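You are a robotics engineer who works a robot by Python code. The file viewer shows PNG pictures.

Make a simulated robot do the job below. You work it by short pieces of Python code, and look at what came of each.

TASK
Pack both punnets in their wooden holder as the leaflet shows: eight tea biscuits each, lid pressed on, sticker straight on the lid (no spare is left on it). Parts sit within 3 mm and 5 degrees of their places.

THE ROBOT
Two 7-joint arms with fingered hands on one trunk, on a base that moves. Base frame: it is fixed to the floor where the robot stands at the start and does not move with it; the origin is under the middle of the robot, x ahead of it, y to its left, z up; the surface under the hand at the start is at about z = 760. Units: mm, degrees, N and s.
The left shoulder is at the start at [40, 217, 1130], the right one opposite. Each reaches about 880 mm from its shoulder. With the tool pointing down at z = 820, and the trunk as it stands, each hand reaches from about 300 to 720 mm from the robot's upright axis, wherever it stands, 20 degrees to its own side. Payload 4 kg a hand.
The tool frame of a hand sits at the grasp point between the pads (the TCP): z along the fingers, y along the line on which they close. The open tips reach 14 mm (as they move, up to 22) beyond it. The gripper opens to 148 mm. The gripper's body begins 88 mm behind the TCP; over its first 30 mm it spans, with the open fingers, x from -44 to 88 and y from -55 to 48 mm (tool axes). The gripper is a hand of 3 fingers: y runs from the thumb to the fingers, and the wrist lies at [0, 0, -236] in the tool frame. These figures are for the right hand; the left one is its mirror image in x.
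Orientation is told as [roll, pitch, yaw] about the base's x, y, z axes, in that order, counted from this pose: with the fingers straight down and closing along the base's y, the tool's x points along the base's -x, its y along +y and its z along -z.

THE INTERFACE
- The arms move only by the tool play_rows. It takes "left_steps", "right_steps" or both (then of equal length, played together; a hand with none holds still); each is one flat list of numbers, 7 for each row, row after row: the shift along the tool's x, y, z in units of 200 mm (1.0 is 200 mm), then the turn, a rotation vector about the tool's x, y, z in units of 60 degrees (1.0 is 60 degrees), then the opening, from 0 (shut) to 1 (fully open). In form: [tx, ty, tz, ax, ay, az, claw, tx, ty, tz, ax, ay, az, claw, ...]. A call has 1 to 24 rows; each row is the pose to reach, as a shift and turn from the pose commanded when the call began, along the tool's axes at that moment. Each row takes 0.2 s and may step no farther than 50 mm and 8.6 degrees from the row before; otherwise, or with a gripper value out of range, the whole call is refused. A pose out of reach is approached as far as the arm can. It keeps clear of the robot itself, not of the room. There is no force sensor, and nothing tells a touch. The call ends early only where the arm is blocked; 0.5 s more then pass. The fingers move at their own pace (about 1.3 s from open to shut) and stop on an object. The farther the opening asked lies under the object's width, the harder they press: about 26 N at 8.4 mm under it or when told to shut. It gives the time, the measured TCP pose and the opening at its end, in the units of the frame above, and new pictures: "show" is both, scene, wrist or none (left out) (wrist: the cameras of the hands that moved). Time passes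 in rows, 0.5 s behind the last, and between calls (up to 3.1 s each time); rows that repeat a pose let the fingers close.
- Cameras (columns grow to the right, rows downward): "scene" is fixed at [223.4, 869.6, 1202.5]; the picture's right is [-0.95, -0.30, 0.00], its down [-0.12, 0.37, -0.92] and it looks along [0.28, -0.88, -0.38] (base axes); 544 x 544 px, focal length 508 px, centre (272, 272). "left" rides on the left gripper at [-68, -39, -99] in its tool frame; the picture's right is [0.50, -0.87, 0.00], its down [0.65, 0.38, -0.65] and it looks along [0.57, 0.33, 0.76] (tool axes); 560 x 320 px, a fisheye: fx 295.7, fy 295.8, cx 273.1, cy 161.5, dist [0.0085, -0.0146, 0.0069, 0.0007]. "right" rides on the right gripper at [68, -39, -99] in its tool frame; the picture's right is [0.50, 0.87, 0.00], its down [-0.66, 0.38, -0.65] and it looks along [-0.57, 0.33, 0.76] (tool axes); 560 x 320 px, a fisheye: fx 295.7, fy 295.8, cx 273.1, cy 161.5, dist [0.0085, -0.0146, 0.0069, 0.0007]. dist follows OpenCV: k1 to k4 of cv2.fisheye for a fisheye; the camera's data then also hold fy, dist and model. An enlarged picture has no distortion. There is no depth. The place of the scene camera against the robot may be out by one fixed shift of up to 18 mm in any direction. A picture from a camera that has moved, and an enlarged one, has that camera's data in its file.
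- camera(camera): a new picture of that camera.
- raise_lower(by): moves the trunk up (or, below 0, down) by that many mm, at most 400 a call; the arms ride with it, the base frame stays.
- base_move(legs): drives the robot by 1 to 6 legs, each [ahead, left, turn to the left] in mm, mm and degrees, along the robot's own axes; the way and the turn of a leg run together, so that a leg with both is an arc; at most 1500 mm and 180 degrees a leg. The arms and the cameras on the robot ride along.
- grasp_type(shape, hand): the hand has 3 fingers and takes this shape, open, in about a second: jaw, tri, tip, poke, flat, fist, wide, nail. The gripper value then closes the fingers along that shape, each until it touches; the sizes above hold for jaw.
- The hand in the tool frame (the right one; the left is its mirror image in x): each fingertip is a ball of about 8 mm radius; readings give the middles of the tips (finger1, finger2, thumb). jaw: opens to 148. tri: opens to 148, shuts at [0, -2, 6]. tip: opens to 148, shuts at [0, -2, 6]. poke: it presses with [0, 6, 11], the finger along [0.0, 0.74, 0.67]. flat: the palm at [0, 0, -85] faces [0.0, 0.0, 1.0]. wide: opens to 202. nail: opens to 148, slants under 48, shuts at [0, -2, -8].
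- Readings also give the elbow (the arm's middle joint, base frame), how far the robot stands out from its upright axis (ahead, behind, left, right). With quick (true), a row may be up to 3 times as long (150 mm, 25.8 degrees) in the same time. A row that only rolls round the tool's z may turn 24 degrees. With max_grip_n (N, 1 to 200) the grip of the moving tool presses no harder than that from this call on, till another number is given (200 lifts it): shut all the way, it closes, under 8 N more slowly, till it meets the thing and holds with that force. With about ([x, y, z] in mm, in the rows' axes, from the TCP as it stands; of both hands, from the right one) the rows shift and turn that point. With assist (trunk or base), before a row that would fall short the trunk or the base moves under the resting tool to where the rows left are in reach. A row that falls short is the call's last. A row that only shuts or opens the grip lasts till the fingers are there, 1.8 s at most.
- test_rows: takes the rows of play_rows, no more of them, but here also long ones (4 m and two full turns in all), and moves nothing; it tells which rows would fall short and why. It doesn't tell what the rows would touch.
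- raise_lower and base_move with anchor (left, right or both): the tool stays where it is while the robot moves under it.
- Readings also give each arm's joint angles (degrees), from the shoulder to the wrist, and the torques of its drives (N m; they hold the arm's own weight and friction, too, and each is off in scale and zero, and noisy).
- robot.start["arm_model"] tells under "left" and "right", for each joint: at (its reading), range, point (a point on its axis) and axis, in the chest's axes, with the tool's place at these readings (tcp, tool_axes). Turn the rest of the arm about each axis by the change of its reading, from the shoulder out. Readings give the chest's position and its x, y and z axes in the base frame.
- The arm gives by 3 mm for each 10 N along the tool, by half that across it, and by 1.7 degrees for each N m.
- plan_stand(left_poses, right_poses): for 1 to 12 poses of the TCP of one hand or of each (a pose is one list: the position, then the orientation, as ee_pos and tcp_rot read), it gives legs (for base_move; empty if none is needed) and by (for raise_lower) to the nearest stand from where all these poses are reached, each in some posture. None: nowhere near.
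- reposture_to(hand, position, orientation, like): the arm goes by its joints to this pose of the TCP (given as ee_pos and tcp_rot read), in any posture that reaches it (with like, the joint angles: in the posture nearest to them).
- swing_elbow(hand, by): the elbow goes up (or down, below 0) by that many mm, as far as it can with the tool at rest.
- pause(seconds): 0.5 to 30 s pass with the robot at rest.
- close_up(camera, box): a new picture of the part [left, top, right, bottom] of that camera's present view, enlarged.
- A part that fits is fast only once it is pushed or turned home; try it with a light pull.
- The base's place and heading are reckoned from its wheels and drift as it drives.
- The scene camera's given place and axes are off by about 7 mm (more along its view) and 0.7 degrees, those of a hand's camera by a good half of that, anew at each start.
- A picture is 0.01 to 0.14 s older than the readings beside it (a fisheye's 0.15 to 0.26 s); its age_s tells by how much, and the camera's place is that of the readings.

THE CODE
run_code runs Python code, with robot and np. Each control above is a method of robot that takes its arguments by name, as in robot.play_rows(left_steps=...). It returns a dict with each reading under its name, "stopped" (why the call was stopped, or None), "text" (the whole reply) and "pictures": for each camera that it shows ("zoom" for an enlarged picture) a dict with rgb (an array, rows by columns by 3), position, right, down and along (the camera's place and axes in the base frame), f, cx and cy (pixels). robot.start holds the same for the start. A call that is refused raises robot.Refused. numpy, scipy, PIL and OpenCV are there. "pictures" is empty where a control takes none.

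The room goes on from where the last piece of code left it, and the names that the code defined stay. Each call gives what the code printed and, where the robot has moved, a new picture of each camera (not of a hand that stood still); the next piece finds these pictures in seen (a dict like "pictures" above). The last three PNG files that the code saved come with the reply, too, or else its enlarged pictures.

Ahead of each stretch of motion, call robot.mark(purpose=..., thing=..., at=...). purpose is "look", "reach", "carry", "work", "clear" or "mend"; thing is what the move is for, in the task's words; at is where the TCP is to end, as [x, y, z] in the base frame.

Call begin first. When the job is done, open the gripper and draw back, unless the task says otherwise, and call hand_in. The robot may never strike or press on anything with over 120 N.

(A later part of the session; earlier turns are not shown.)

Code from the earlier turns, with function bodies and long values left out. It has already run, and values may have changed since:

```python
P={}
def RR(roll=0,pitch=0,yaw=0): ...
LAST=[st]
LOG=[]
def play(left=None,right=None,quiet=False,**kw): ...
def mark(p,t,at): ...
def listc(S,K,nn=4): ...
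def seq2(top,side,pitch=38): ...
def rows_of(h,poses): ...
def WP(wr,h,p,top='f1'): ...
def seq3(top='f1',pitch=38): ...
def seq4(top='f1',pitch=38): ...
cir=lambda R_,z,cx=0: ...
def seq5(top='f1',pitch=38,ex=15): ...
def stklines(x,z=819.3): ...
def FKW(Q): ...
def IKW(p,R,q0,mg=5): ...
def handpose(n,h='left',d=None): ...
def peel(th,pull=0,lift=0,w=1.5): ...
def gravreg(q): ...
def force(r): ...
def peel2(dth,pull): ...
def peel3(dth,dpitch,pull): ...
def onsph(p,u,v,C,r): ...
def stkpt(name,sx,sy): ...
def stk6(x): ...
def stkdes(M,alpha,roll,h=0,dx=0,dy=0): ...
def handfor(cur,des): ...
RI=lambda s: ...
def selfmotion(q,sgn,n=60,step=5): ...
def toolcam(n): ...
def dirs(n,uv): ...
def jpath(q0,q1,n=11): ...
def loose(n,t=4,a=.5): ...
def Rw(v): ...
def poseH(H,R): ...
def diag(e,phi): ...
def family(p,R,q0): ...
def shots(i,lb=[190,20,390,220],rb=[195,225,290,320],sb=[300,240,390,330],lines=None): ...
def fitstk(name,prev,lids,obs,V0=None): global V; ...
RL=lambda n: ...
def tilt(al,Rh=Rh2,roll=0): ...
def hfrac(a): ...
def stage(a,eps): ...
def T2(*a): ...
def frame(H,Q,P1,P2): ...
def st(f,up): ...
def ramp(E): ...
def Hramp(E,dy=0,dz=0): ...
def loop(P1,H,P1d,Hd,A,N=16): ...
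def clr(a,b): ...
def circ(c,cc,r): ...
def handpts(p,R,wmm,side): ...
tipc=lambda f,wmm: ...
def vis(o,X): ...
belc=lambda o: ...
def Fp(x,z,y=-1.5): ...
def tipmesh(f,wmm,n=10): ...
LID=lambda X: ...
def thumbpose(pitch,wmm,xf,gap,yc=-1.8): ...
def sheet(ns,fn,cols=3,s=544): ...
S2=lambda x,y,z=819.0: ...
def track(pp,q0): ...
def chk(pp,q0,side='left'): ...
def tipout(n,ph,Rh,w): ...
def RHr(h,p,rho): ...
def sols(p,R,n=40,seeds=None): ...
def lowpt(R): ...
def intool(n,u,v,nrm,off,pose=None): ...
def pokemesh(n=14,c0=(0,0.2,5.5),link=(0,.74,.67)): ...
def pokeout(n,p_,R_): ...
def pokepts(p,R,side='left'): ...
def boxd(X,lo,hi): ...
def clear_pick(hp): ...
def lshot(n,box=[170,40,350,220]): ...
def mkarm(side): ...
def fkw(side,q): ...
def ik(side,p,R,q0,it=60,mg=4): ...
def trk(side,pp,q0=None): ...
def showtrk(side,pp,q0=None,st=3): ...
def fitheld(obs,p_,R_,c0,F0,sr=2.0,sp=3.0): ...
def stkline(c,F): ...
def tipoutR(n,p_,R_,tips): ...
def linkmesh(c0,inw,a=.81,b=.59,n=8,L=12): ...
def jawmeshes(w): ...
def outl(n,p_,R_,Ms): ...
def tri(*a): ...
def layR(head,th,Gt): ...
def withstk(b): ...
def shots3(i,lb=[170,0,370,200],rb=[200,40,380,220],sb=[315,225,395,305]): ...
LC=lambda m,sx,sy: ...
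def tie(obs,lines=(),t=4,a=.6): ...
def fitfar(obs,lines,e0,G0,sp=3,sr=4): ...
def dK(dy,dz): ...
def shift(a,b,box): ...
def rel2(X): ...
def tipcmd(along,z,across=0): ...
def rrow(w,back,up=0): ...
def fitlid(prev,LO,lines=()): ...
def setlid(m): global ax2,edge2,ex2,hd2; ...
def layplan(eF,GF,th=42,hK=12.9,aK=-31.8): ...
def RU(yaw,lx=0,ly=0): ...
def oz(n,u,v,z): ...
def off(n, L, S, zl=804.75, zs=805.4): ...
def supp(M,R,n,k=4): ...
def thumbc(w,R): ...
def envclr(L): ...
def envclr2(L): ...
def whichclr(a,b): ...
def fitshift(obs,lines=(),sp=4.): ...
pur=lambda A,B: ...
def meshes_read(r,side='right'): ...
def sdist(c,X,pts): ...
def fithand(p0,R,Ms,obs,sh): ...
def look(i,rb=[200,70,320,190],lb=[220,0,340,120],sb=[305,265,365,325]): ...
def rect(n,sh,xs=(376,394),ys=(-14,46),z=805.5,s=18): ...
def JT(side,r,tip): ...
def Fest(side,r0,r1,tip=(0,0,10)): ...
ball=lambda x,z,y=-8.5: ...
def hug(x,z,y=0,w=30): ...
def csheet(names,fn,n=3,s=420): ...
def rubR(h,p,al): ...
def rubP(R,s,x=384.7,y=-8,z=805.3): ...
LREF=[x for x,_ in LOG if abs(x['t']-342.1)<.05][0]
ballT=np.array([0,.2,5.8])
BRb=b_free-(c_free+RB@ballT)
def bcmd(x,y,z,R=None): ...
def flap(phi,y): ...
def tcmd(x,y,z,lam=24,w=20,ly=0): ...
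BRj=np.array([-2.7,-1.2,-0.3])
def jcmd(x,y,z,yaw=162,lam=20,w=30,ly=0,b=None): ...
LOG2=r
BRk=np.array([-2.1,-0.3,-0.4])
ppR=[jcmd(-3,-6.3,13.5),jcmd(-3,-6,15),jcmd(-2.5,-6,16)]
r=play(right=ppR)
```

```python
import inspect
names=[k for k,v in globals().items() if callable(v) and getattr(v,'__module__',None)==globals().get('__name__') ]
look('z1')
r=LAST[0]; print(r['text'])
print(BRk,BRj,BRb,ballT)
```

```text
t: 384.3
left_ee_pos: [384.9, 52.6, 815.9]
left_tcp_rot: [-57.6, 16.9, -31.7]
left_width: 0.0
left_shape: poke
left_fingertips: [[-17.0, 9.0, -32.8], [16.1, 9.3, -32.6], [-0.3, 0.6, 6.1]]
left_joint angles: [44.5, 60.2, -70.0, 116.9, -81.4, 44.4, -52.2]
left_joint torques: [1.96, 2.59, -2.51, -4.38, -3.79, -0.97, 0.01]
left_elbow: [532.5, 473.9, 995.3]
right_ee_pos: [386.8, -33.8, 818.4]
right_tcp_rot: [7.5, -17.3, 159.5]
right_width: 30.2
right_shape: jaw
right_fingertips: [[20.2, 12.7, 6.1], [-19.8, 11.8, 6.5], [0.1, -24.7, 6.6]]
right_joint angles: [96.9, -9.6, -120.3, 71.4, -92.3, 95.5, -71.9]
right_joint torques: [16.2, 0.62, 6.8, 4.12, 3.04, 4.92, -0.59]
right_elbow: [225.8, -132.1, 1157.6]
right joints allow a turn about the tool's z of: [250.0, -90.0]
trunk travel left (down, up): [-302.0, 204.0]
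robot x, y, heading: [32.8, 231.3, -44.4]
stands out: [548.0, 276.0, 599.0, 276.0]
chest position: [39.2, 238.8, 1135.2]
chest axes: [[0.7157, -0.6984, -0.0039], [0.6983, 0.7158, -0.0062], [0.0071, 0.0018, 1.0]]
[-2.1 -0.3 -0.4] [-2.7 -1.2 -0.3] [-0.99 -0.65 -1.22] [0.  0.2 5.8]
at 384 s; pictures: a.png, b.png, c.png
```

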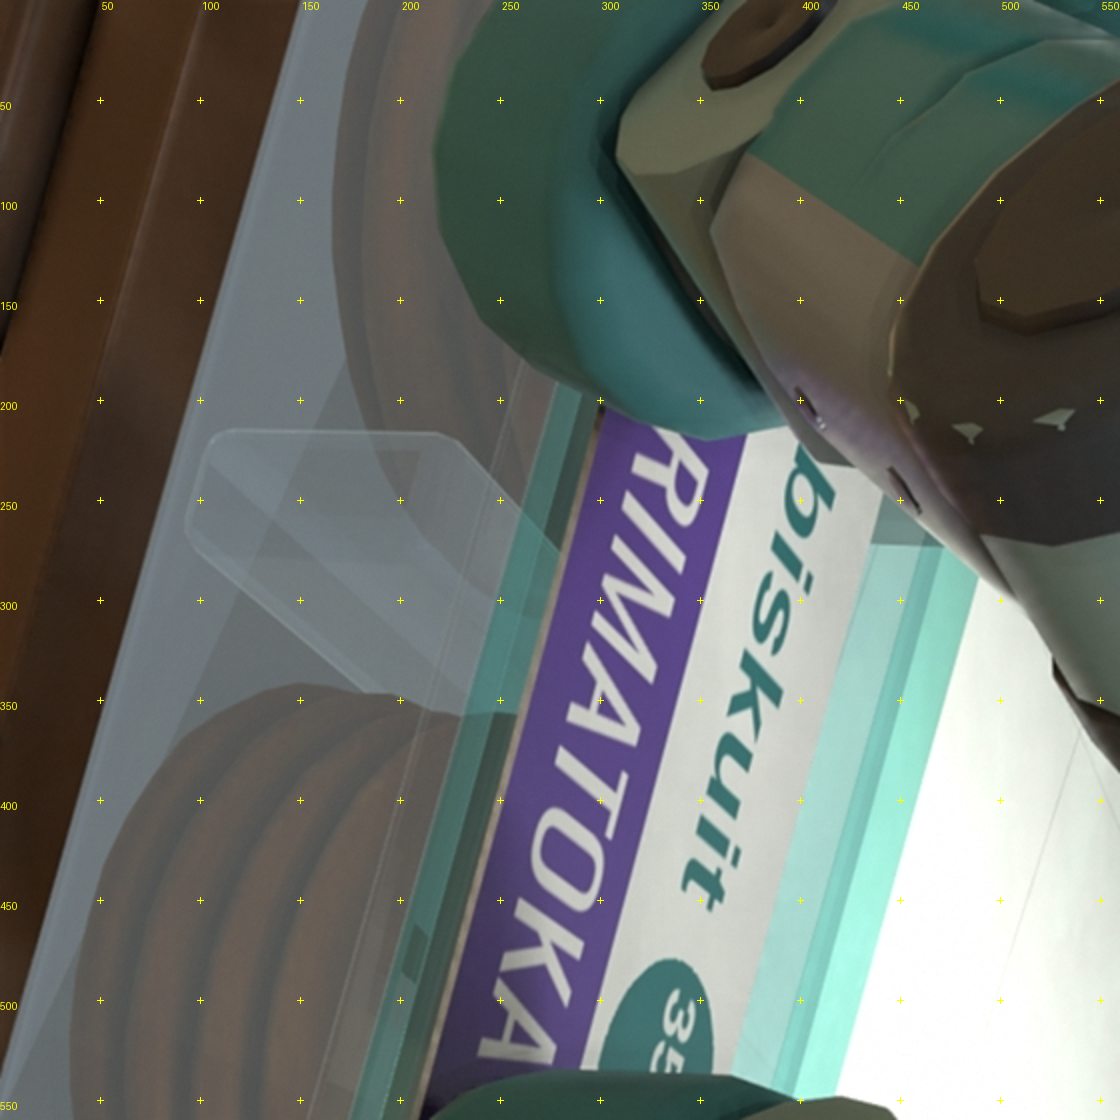

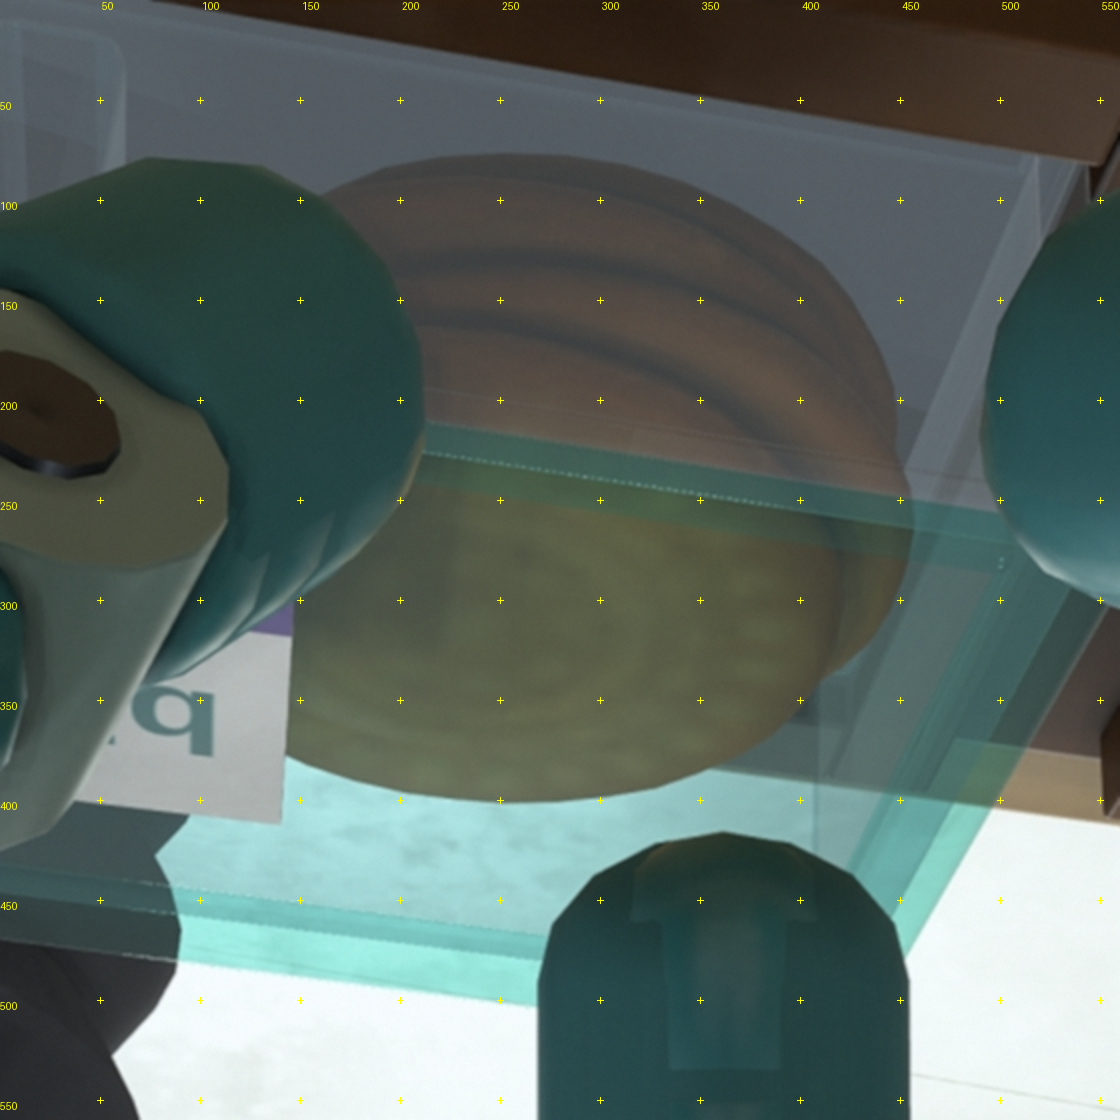

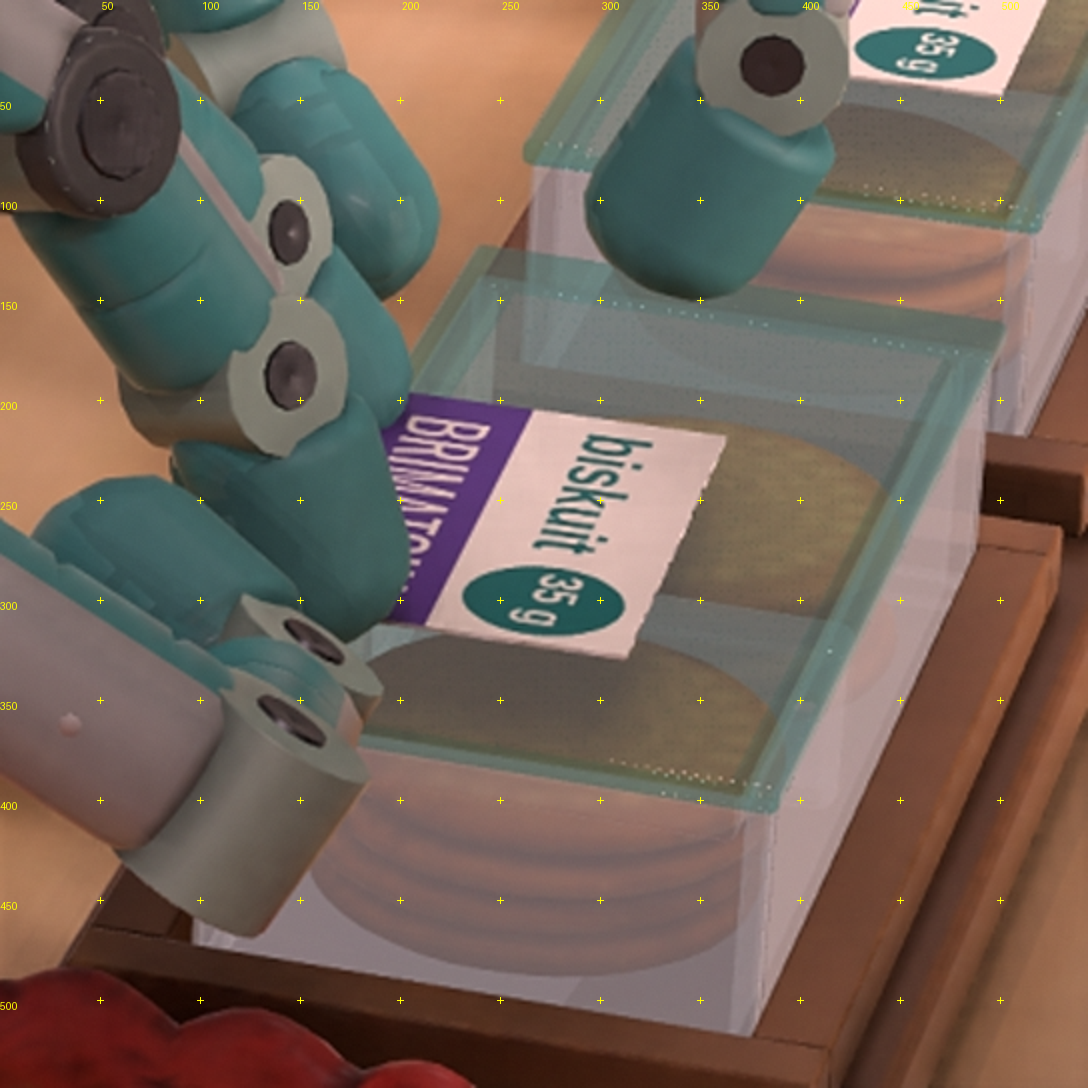

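```python
for r,c in LOG[-45:]:
    if 'right_ee_pos' not in r: continue
    R=RR(*r['right_tcp_rot']); p=np.array(r['right_ee_pos']); tb=np.array(r['right_fingertips'][2])
    b=p+R@tb-np.array([384.4,0,804.6])
    cc=c['right']; bc=cc[0]+cc[1]@np.array([0,-(8+cc[2]*74),6])-np.array([384.4,0,804.6])
    print(r['t'],r['right_shape'],r['right_width'],'ball',b.round(1),'cmd',bc.round(1),'tb',tb,'rot',r['right_tcp_rot'],'tq',r['right_joint torques'])
```

```text
274.8 jaw 9.4 ball [-110.5  -42.9   31.9] cmd [-109.3  -41.    34.8] tb [  0.5 -12.7   6.2] rot [18.5, -28.7, -8.9] tq [9.52, 0.11, 6.18, 1.43, -0.36, -0.18, 0.05]
276.3 jaw 9.4 ball [-110.4  -42.5   32. ] cmd [-109.3  -41.    34.8] tb [  0.5 -12.7   6.2] rot [18.5, -28.7, -8.8] tq [9.36, 0.48, 6.22, 1.34, -0.21, -0.35, -0.02]
277.5 jaw 9.4 ball [-110.3  -42.6   31.9] cmd [-109.3  -41.    34.8] tb [  0.5 -12.7   6.2] rot [18.5, -28.7, -8.9] tq [9.64, 0.24, 6.3, 1.57, -0.34, -0.26, 0.03]
279.1 jaw 9.4 ball [-110.6  -42.5   32.1] cmd [-109.3  -41.    34.8] tb [  0.5 -12.7   6.2] rot [18.5, -28.7, -8.9] tq [9.32, 0.49, 6.04, 0.86, -0.26, -0.3, -0.01]
283.7 jaw 9.4 ball [-110.4  -42.6   32. ] cmd [-109.3  -41.    34.8] tb [  0.5 -12.7   6.2] rot [18.5, -28.7, -8.9] tq [9.72, -0.01, 5.92, 1.55, -0.29, -0.27, 0.0]
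288.9 jaw 9.4 ball [-110.5  -42.5   32. ] cmd [-109.3  -41.    34.8] tb [  0.5 -12.7   6.2] rot [18.5, -28.7, -8.9] tq [9.55, 0.6, 6.09, 1.29, -0.27, -0.29, -0.01]
290.1 jaw 9.4 ball [-111.1  -42.4   32.1] cmd [-109.3  -41.    34.8] tb [  0.5 -12.7   6.2] rot [18.5, -28.7, -8.8] tq [9.58, -0.06, 5.91, 1.17, -0.22, -0.35, -0.03]
291.6 jaw 9.4 ball [-110.5  -42.6   32.1] cmd [-109.3  -41.    34.8] tb [  0.5 -12.7   6.2] rot [18.5, -28.7, -8.9] tq [9.46, 0.25, 5.9, 1.13, -0.3, -0.26, 0.0]
293.9 jaw 9.4 ball [-110.3  -42.5   32. ] cmd [-109.3  -41.    34.8] tb [  0.5 -12.7   6.2] rot [18.5, -28.7, -8.9] tq [9.57, 0.24, 6.37, 1.35, -0.37, -0.27, 0.04]
299.6 jaw 28.5 ball [  0.1 -66.1 140.2] cmd [  1.1 -63.  141.7] tb [  0.2 -22.5   4.9] rot [-90.1, -3.2, 161.5] tq [12.13, 1.08, 6.46, 2.65, 0.55, 0.19, 0.08]
301.1 jaw 23.6 ball [ 13.8 -33.  136.5] cmd [ 14.  -30.3 138.7] tb [  0.  -20.    5.5] rot [-90.0, 0.3, 161.8] tq [11.81, -0.65, 6.19, 2.79, 0.5, 0.19, 0.0]
302.8 jaw 8.2 ball [ 13.  -34.5 124.4] cmd [ 13.5 -28.9 127.9] tb [ 0.1 -7.3  3.7] rot [-90.0, 0.3, 161.8] tq [12.45, 0.61, 5.71, 3.05, 0.49, 0.2, 0.03]
304.2 jaw 8.3 ball [ 13.  -34.3 124.5] cmd [ 13.5 -28.9 127.9] tb [ 0.1 -7.3  3.7] rot [-90.0, 0.3, 161.8] tq [12.42, -0.49, 6.34, 2.91, 0.54, 0.3, 0.03]
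310.1 jaw 8.2 ball [ -30.7 -154.4   42.1] cmd [ -28.8 -152.1   40.8] tb [ 0.1 -7.3  3.7] rot [46.8, -3.3, 1.3] tq [14.8, -0.24, 5.59, -0.93, 0.33, 0.28, 0.02]
311.2 jaw 8.2 ball [ -31.1 -154.6   41.7] cmd [ -28.8 -152.1   38.8] tb [ 0.1 -7.3  3.7] rot [46.8, -3.4, 1.5] tq [14.44, -0.81, 6.38, -1.29, 0.31, 0.31, 0.07]
313.7 jaw 8.2 ball [ -29.6 -157.7   16.6] cmd [ -28.1 -154.6   14.2] tb [ 0.1 -7.3  3.7] rot [46.8, -3.3, 1.6] tq [14.82, 0.24, 6.14, -0.86, 0.38, 0.26, 0.09]
315.8 jaw 8.2 ball [ -29.5 -156.9   18.7] cmd [ -29.  -154.6   14.2] tb [ 0.1 -7.3  3.7] rot [46.8, -3.5, 1.5] tq [14.86, -0.65, 5.85, -1.74, 0.3, 0.39, -0.07]
318.4 jaw 15.1 ball [ -31.5 -181.6   24.2] cmd [ -29.5 -181.1   16.7] tb [ 0.2 -9.7  2.8] rot [46.8, -3.4, 1.4] tq [14.68, -0.75, 5.54, -0.99, 0.34, 0.3, 0.04]
321.5 jaw 8.7 ball [ -29.1 -148.8   37.2] cmd [ -28.7 -146.1   34.3] tb [-0.3 -7.9  3.3] rot [46.8, -3.3, 1.5] tq [14.94, 0.1, 6.24, -1.17, 0.38, 0.21, 0.08]
323.0 jaw 8.7 ball [ -30.5 -157.4   19.3] cmd [ -27.9 -154.8   16.8] tb [-0.3 -7.9  3.3] rot [45.1, -7.4, 2.7] tq [14.19, -0.54, 5.89, -1.09, 0.33, 0.33, 0.01]
324.4 jaw 8.7 ball [ -28.3 -159.1   19. ] cmd [ -26.7 -157.    16.8] tb [-0.3 -7.9  3.3] rot [45.0, -7.4, 2.7] tq [14.18, -0.12, 6.38, -1.34, 0.25, 0.26, 0.02]
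325.9 jaw 8.7 ball [ -28.5 -158.7   19.1] cmd [ -26.7 -157.    16.8] tb [-0.3 -7.9  3.3] rot [45.0, -7.4, 2.7] tq [14.7, -0.99, 6.38, -1.39, 0.38, 0.35, -0.04]
328.0 jaw 29.1 ball [ -27.8 -164.4   10.3] cmd [ -26.  -160.1   12.6] tb [  0.5 -24.3   6.1] rot [45.0, -7.4, 2.7] tq [14.22, -1.16, 6.21, -0.44, 0.37, 0.19, 0.08]
329.4 jaw 29.5 ball [ -28.6 -183.5   14.7] cmd [ -26.5 -182.1   16.6] tb [ -0.2 -23.4   6. ] rot [45.1, -7.8, 2.3] tq [14.41, -0.89, 5.77, -1.26, 0.26, 0.37, -0.03]
335.3 jaw 44.3 ball [ -41.6 -242.9   81.5] cmd [ -41.2 -242.4   81.9] tb [ -0.9 -29.8   6.2] rot [16.0, -15.2, 42.7] tq [13.72, -1.34, 6.58, -1.94, 0.11, 0.06, 0.02]
337.3 jaw 44.3 ball [ -42.2 -244.7   80.8] cmd [ -41.2 -242.4   81.9] tb [ -0.9 -29.8   6.2] rot [16.1, -15.2, 42.6] tq [14.01, -1.6, 6.59, -1.58, 0.09, 0.06, 0.06]
342.1 jaw 0.0 ball [-0.7 -9.3 20.8] cmd [ 1.  -7.5 18.9] tb [-0.1 -4.9  5. ] rot [24.1, -0.2, 90.1] tq [13.23, 0.68, 5.38, -2.08, -0.01, 0.16, 0.03]
343.7 jaw 30.5 ball [ 11.4 -11.9   2.8] cmd [ 12.6 -10.    3.2] tb [ -0.3 -23.5   5.5] rot [24.0, -0.1, 90.0] tq [12.51, 0.15, 5.16, -2.7, 0.02, 0.24, -0.05]
345.1 jaw 31.7 ball [10.  -9.4 -1. ] cmd [ 7.5 -7.3 -0.5] tb [  0.4 -24.9   6.4] rot [23.8, 0.0, 89.9] tq [12.66, 0.7, 4.8, -0.78, 0.18, 0.54, 0.05]
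346.8 jaw 30.4 ball [ 4.9 -8.4  7.7] cmd [ 5.7 -7.3  6.2] tb [ -0.5 -20.7   4.6] rot [23.8, -0.1, 89.9] tq [12.07, 1.3, 4.6, -1.22, 0.26, 0.76, -0.04]
349.4 jaw 32.5 ball [  8.  -12.3  -5.6] cmd [-3.  -8.3  0. ] tb [  0.1 -30.6   8. ] rot [23.3, -0.1, 90.1] tq [11.31, 1.63, 3.49, 0.74, 0.93, 1.94, 0.03]
351.7 jaw 30.5 ball [ 0.6 -7.6 13.5] cmd [ 0.  -4.8 13.5] tb [  0.3 -23.2   5.6] rot [23.9, 0.0, 90.0] tq [12.78, -0.35, 5.63, -2.3, 0.02, 0.29, -0.02]
355.2 jaw 30.5 ball [ 17.1 -11.9  40.8] cmd [18.4 -9.1 41.3] tb [  0.3 -23.2   5.6] rot [-14.9, -0.8, -173.8] tq [13.2, -0.23, 6.68, -1.38, -0.01, 0.02, -0.02]
358.5 poke 0.1 ball [ 16.3 -19.7  -8.6] cmd [16.4 -9.5 -6.6] tb [-0.3  0.3  5.8] rot [-14.8, -1.0, -174.0] tq [12.96, -0.05, 6.88, -0.49, -0.02, -0.03, 0.03]
359.6 poke 0.1 ball [  6.9 -19.   -6.8] cmd [-0.9 -8.  -5.6] tb [-0.3  0.3  5.8] rot [-14.4, -0.3, -174.0] tq [10.99, 1.16, 2.77, 3.42, 1.18, 2.51, -0.05]
361.7 poke 0.1 ball [  8.1 -11.2   2.9] cmd [-2.1 -0.5  5. ] tb [0.7 0.8 5. ] rot [-25.7, 0.4, -171.5] tq [10.43, 1.05, 1.8, 4.53, 1.47, 3.67, -0.05]
363.6 poke 0.1 ball [-2.4 -6.7 16.4] cmd [-1.6  2.  15.8] tb [-0.5 -2.4  6. ] rot [-26.1, -0.2, -171.2] tq [10.28, -2.0, 3.92, 0.67, 0.09, 0.32, -0.01]
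368.1 poke 0.1 ball [  5.7 -72.7  51.2] cmd [ 13.2 -68.4  49.9] tb [-0.6 -0.4  5.9] rot [13.0, -11.1, 110.0] tq [13.58, 0.69, 5.93, -2.25, -0.07, 0.11, 0.03]
372.5 jaw 20.3 ball [13.3 -8.2  0.8] cmd [13.5 -4.6  0.3] tb [  0.4 -18.6   6.2] rot [24.2, 0.1, 89.8] tq [11.82, -0.86, 4.68, -2.52, 0.05, 0.13, 0.08]
374.7 jaw 21.1 ball [ 4.2 -4.3  8. ] cmd [-0.5 -0.6  9.9] tb [ -0.1 -20.9   7.1] rot [23.5, 0.1, 89.8] tq [10.43, 0.76, 4.08, 0.71, 0.91, 1.36, 0.04]
377.1 jaw 19.5 ball [ 1.2 -7.7 10.1] cmd [ 0.2 -7.3  0.9] tb [ -1.2 -15.6   5. ] rot [23.2, 0.0, 89.6] tq [6.4, 0.51, -0.31, 0.71, -0.38, 0.0, 0.07]
380.2 jaw 29.7 ball [14.4 -9.9  0.9] cmd [14.  -7.5  1. ] tb [  0.1 -23.1   5.8] rot [6.7, -19.1, 160.9] tq [13.43, 0.47, 5.44, -2.12, -0.06, 0.08, 0.02]
381.6 jaw 30.6 ball [  9.5 -10.    0.6] cmd [-0.2 -8.   2. ] tb [  0.8 -26.6   6.6] rot [6.8, -17.8, 160.1] tq [10.67, 0.57, 3.36, 3.7, 1.68, 2.96, -0.35]
383.5 jaw 29.9 ball [  8.1 -11.    4.1] cmd [-0.9 -6.2 12.4] tb [  0.1 -24.7   6.6] rot [7.4, -17.4, 159.6] tq [13.65, 0.52, 5.35, 4.13, 2.81, 4.43, -0.55]
384.3 jaw 30.2 ball [  8.  -10.7   4.4] cmd [-0.4 -5.7 16.4] tb [  0.1 -24.7   6.6] rot [7.5, -17.3, 159.5] tq [16.2, 0.62, 6.8, 4.12, 3.04, 4.92, -0.59]
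at 384 s; pictures: none, as the robot has not moved
```

```python
def ballnow(r=None):
    r=r or LAST[0]; R=RR(*r['right_tcp_rot']); return (np.array(r['right_ee_pos'])+R@np.array(r['right_fingertips'][2])-np.array([384.4,0,804.6])).round(1)
tg=jcmd(2.5,-6,13)
mark('mend','sticker on lid 1',tg[0])
r=play(right=[jcmd(-0.8,-6,15),jcmd(0.9,-6,14),tg])
print(ballnow(),Fest('right',LOG2,r,tip=(0,-24,6)))
look('z2')
```

```text
right t 385.5 pos [388.7, -30.6, 817.9] err [ 4.33 -3.03 -8.17] rot [7.4, -18.0, 160.1] w 29.9 tips [[20.2, 12.7, 6.1], [-19.8, 11.8, 6.5], [-0.7, -22.4, 6.1]] q [96.4, -10.5, -120.6, 69.6, -91.9, 96.4, -73.7] elb [227.1, -128.5, 1153.6]
[ 8.4 -9.3  5. ] (array([ 12.6,  -0.1, -16.3]), array([ 2.86,  0.92,  1.4 ,  2.57,  1.87,  3.38, -0.43]), array([ 3.32,  1.02,  1.06,  2.56,  1.92,  3.36, -0.39]))
at 386 s; pictures: scene, a.png, b.png, c.png
```

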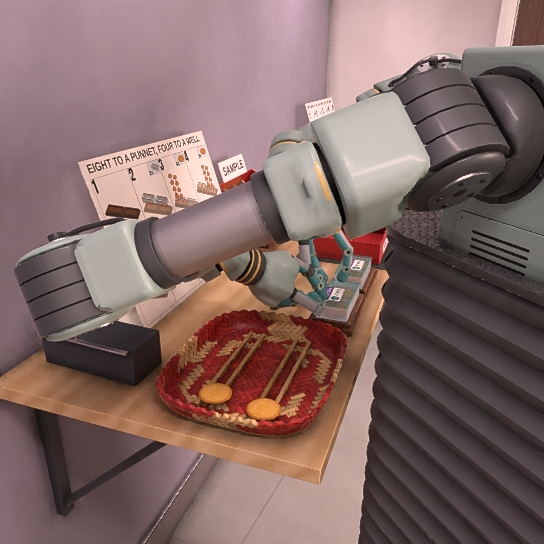

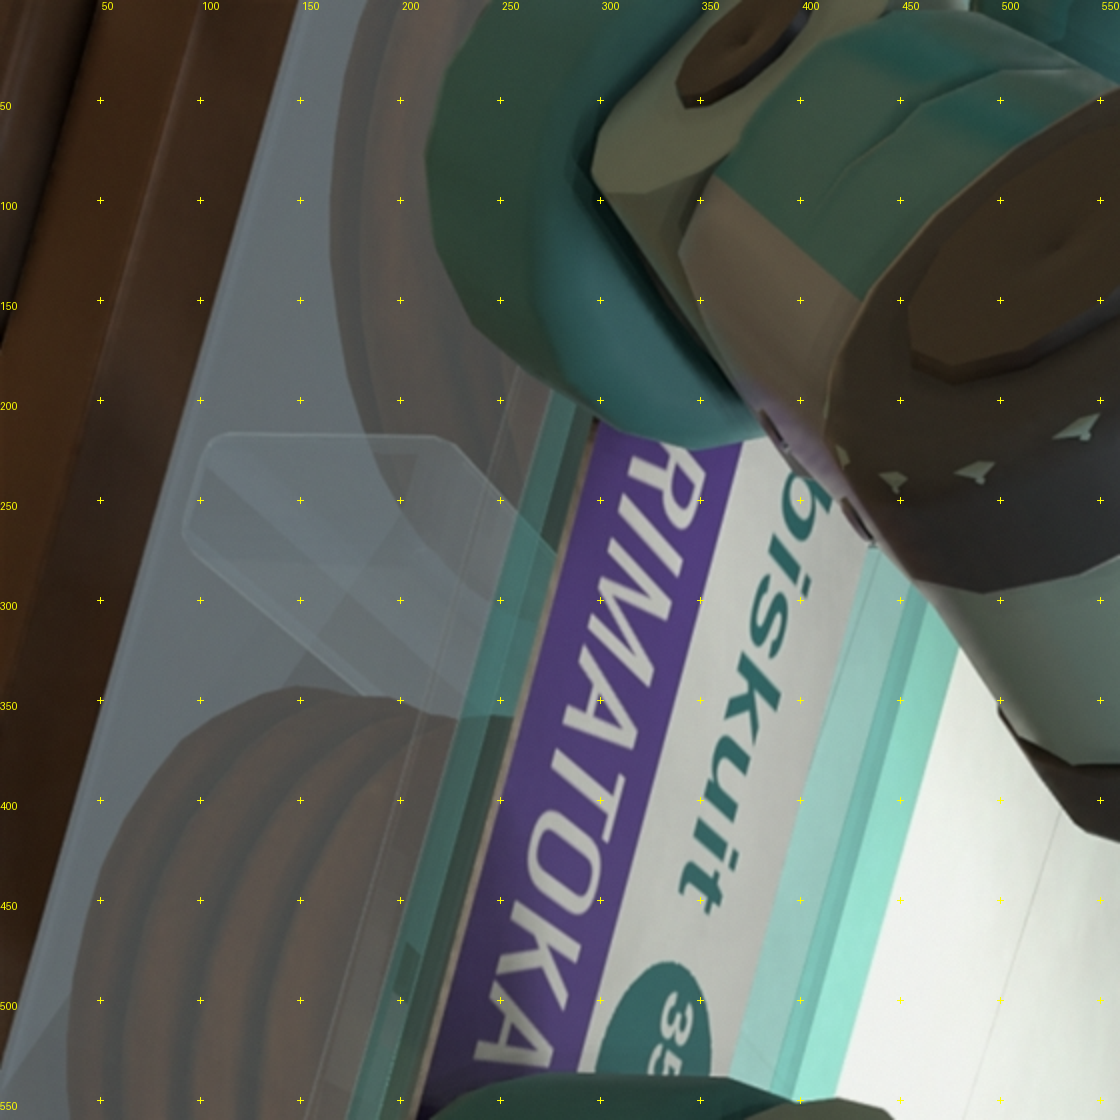

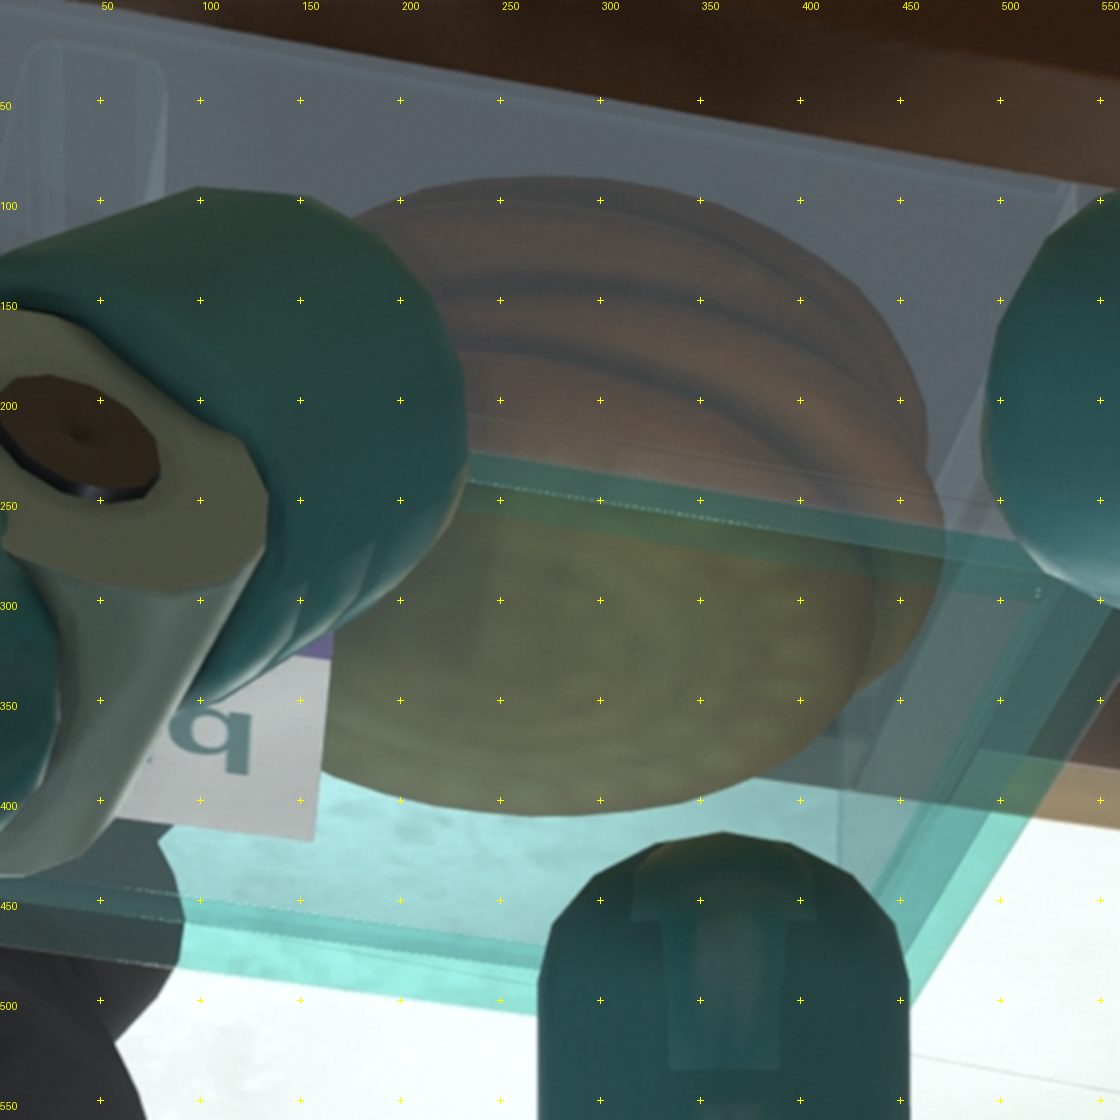

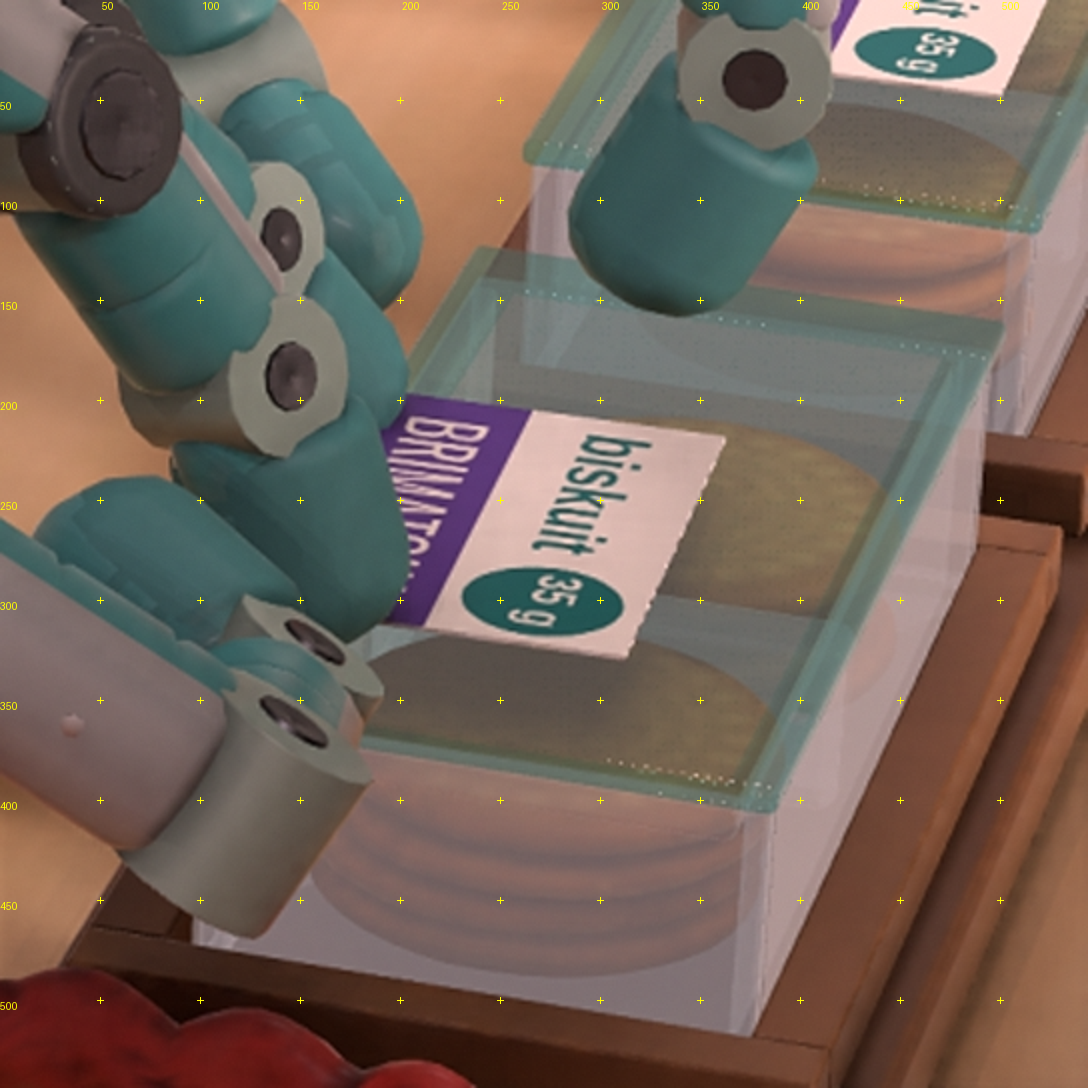

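```python
tg=jcmd(10,-6.5,5.4)
mark('mend','sticker on lid 1',tg[0])
r=play(right=[jcmd(4,-6,10),jcmd(5.5,-6.2,7),jcmd(7.5,-6.4,5.2),jcmd(9.5,-6.5,5.2),tg])
print(ballnow(),Fest('right',LOG2,r,tip=(0,-24,6)))
look('z3')
```

```text
right t 387.1 pos [389.3, -29.9, 818.4] err [-2.57 -1.83 -0.07] rot [6.6, -19.1, 160.8] w 29.6 tips [[20.2, 12.7, 6.1], [-19.8, 11.8, 6.5], [-0.3, -20.6, 4.7]] q [95.7, -11.6, -121.1, 65.9, -91.0, 98.2, -77.7] elb [231.2, -118.5, 1152.6]
[  9.  -10.2   7.2] (array([-0.1, -0.3,  1. ]), array([-0.71, -0.63, -0.15, -0.35,  0.  , -0.04,  0.05]), array([-0.43, -0.15, -0.1 ,  0.08, -0.  , -0.08,  0.01]))
at 387 s; pictures: scene, a.png, b.png, c.png
```

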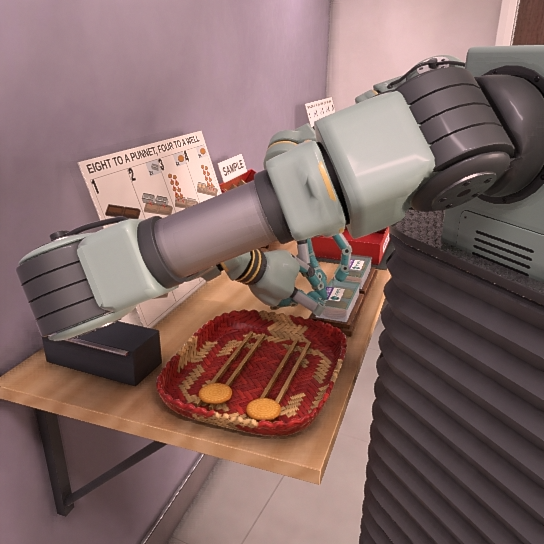

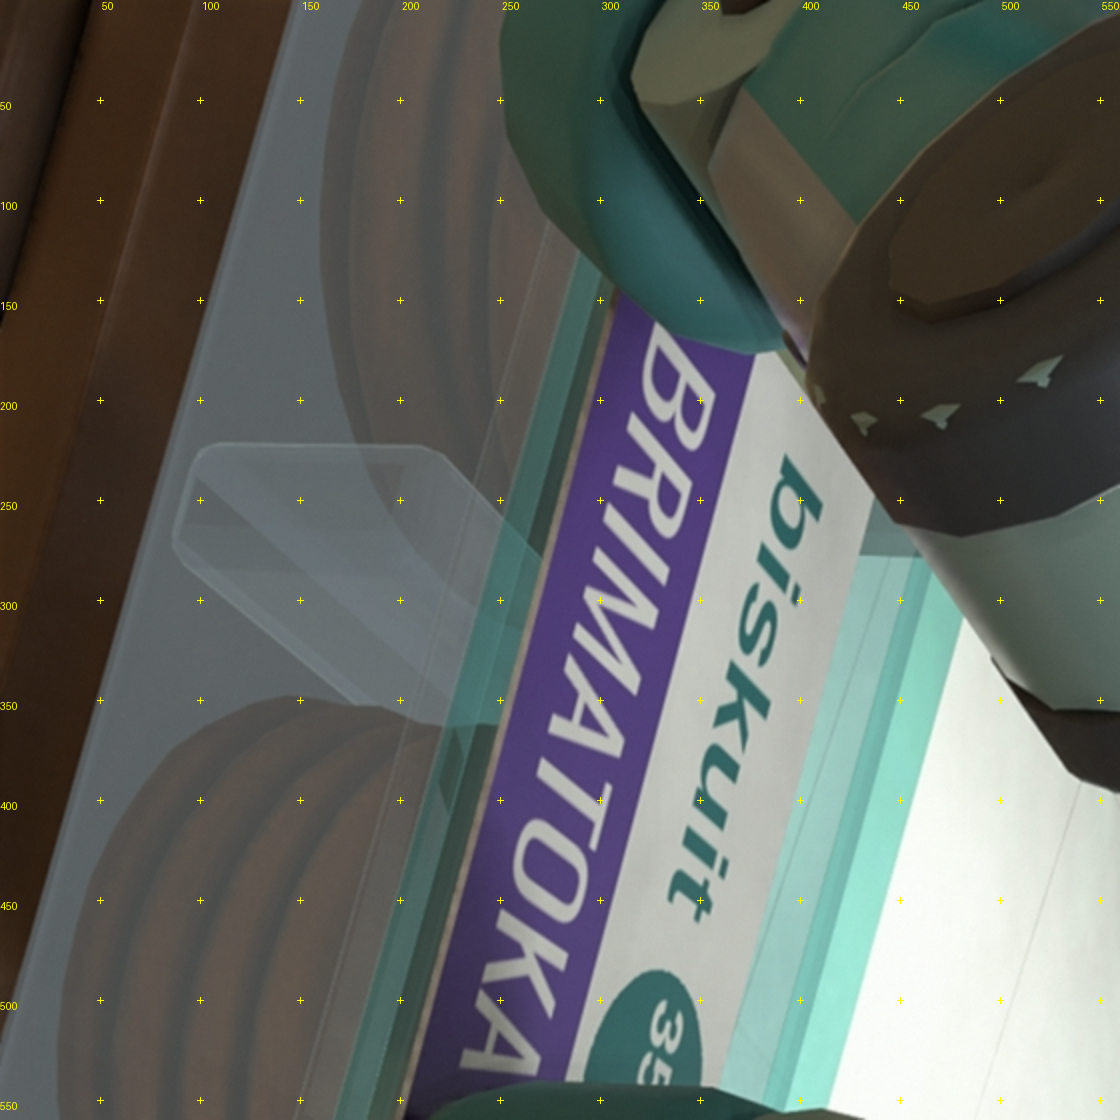

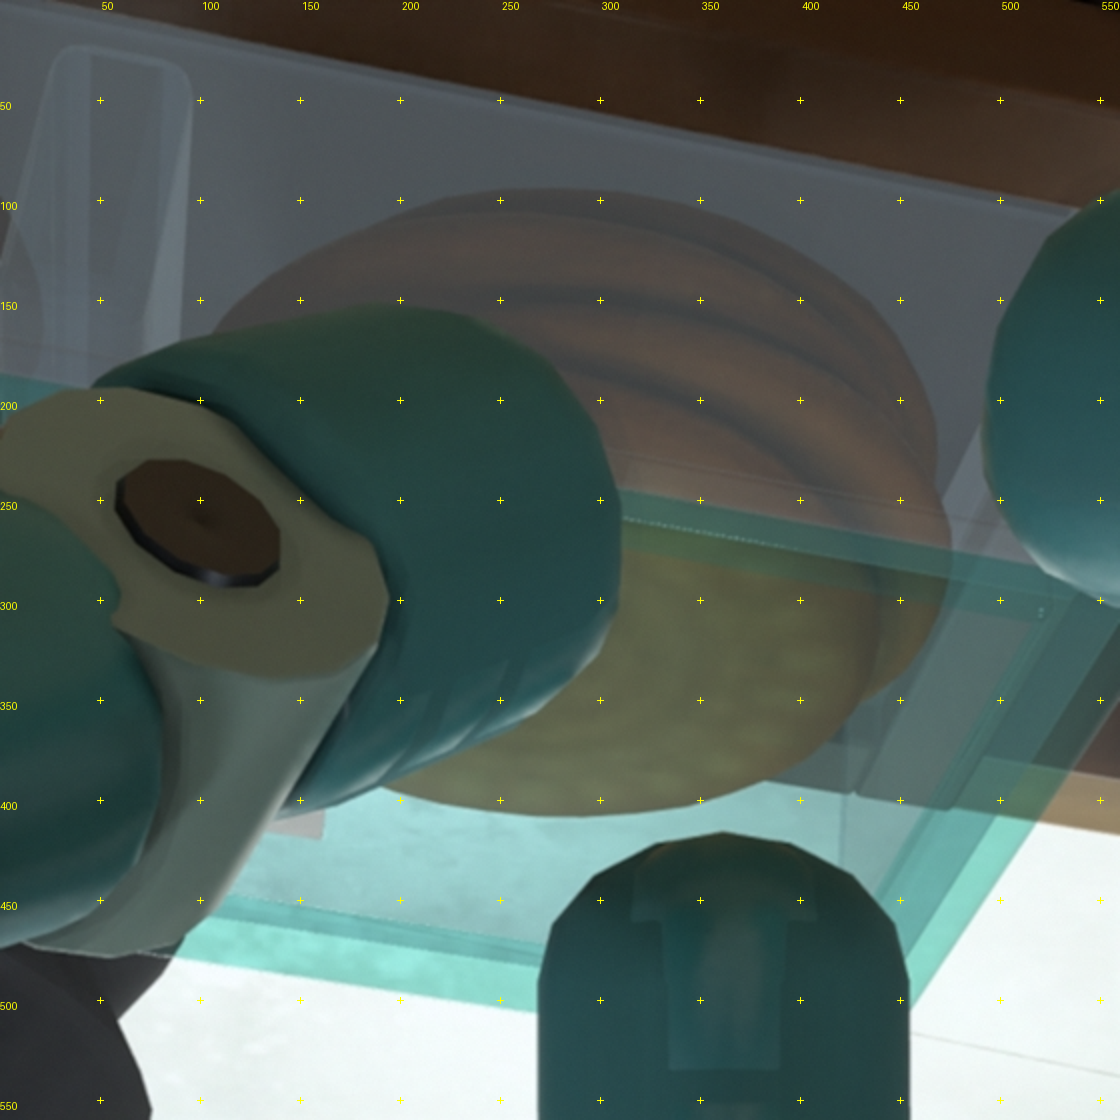

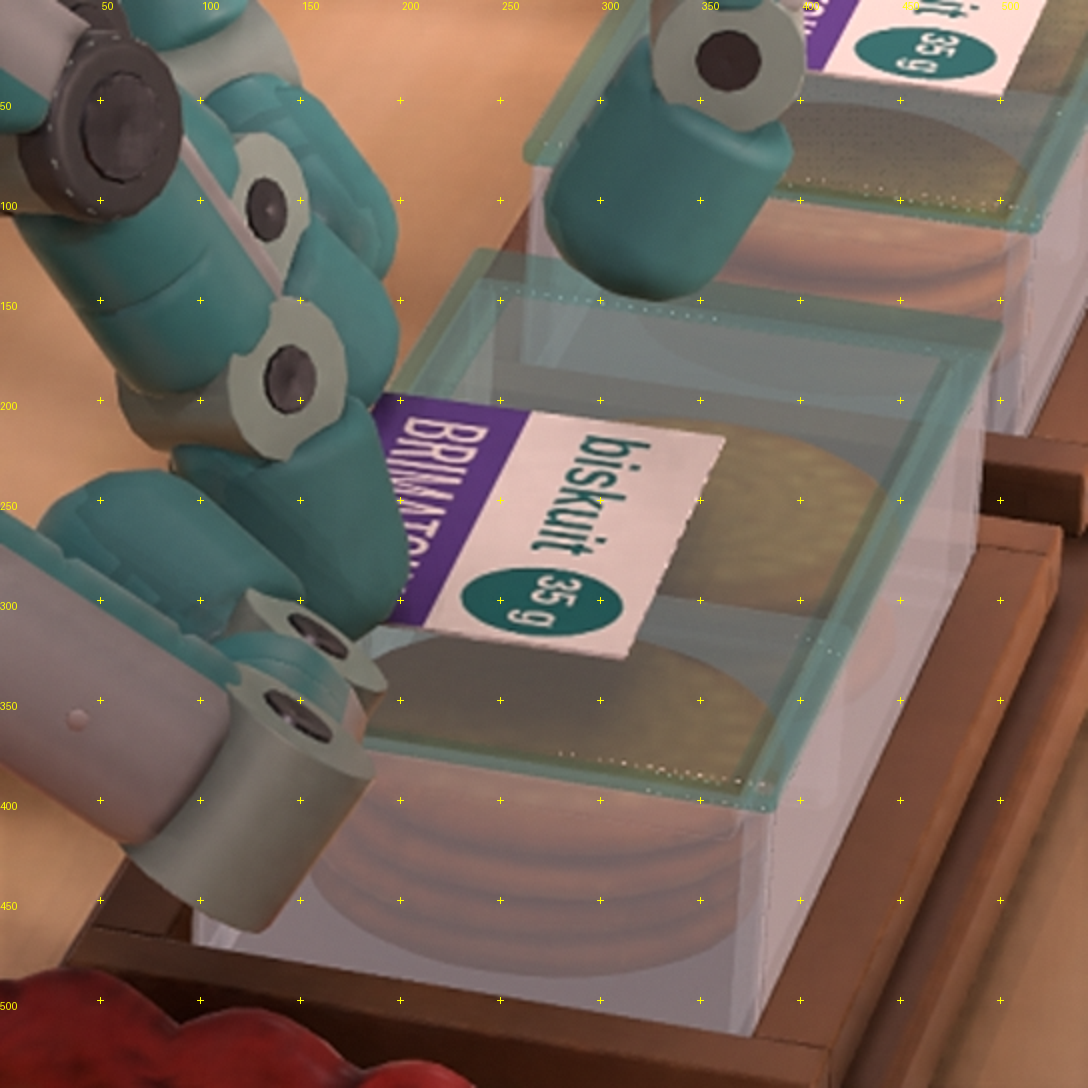

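```python
print([k for k in P][-30:])
look('z4')
r=robot.camera(camera='right'); print(r['text'])
```

```text
['s100', 'r100', 'l101', 'l102', 'r102', 's102', 'l103', 'r103', 's103', 'l104', 'r104', 's104', 'l105', 'r105', 's105', 'l106', 'r106', 's106', 'l107', 'r107', 's107', 'l108', 'r108', 's108', 'l109', 'r109', 's109', 'lz1', 'lz2', 'lz3']
taken
at 387 s; pictures: a.png, b.png, c.png
```

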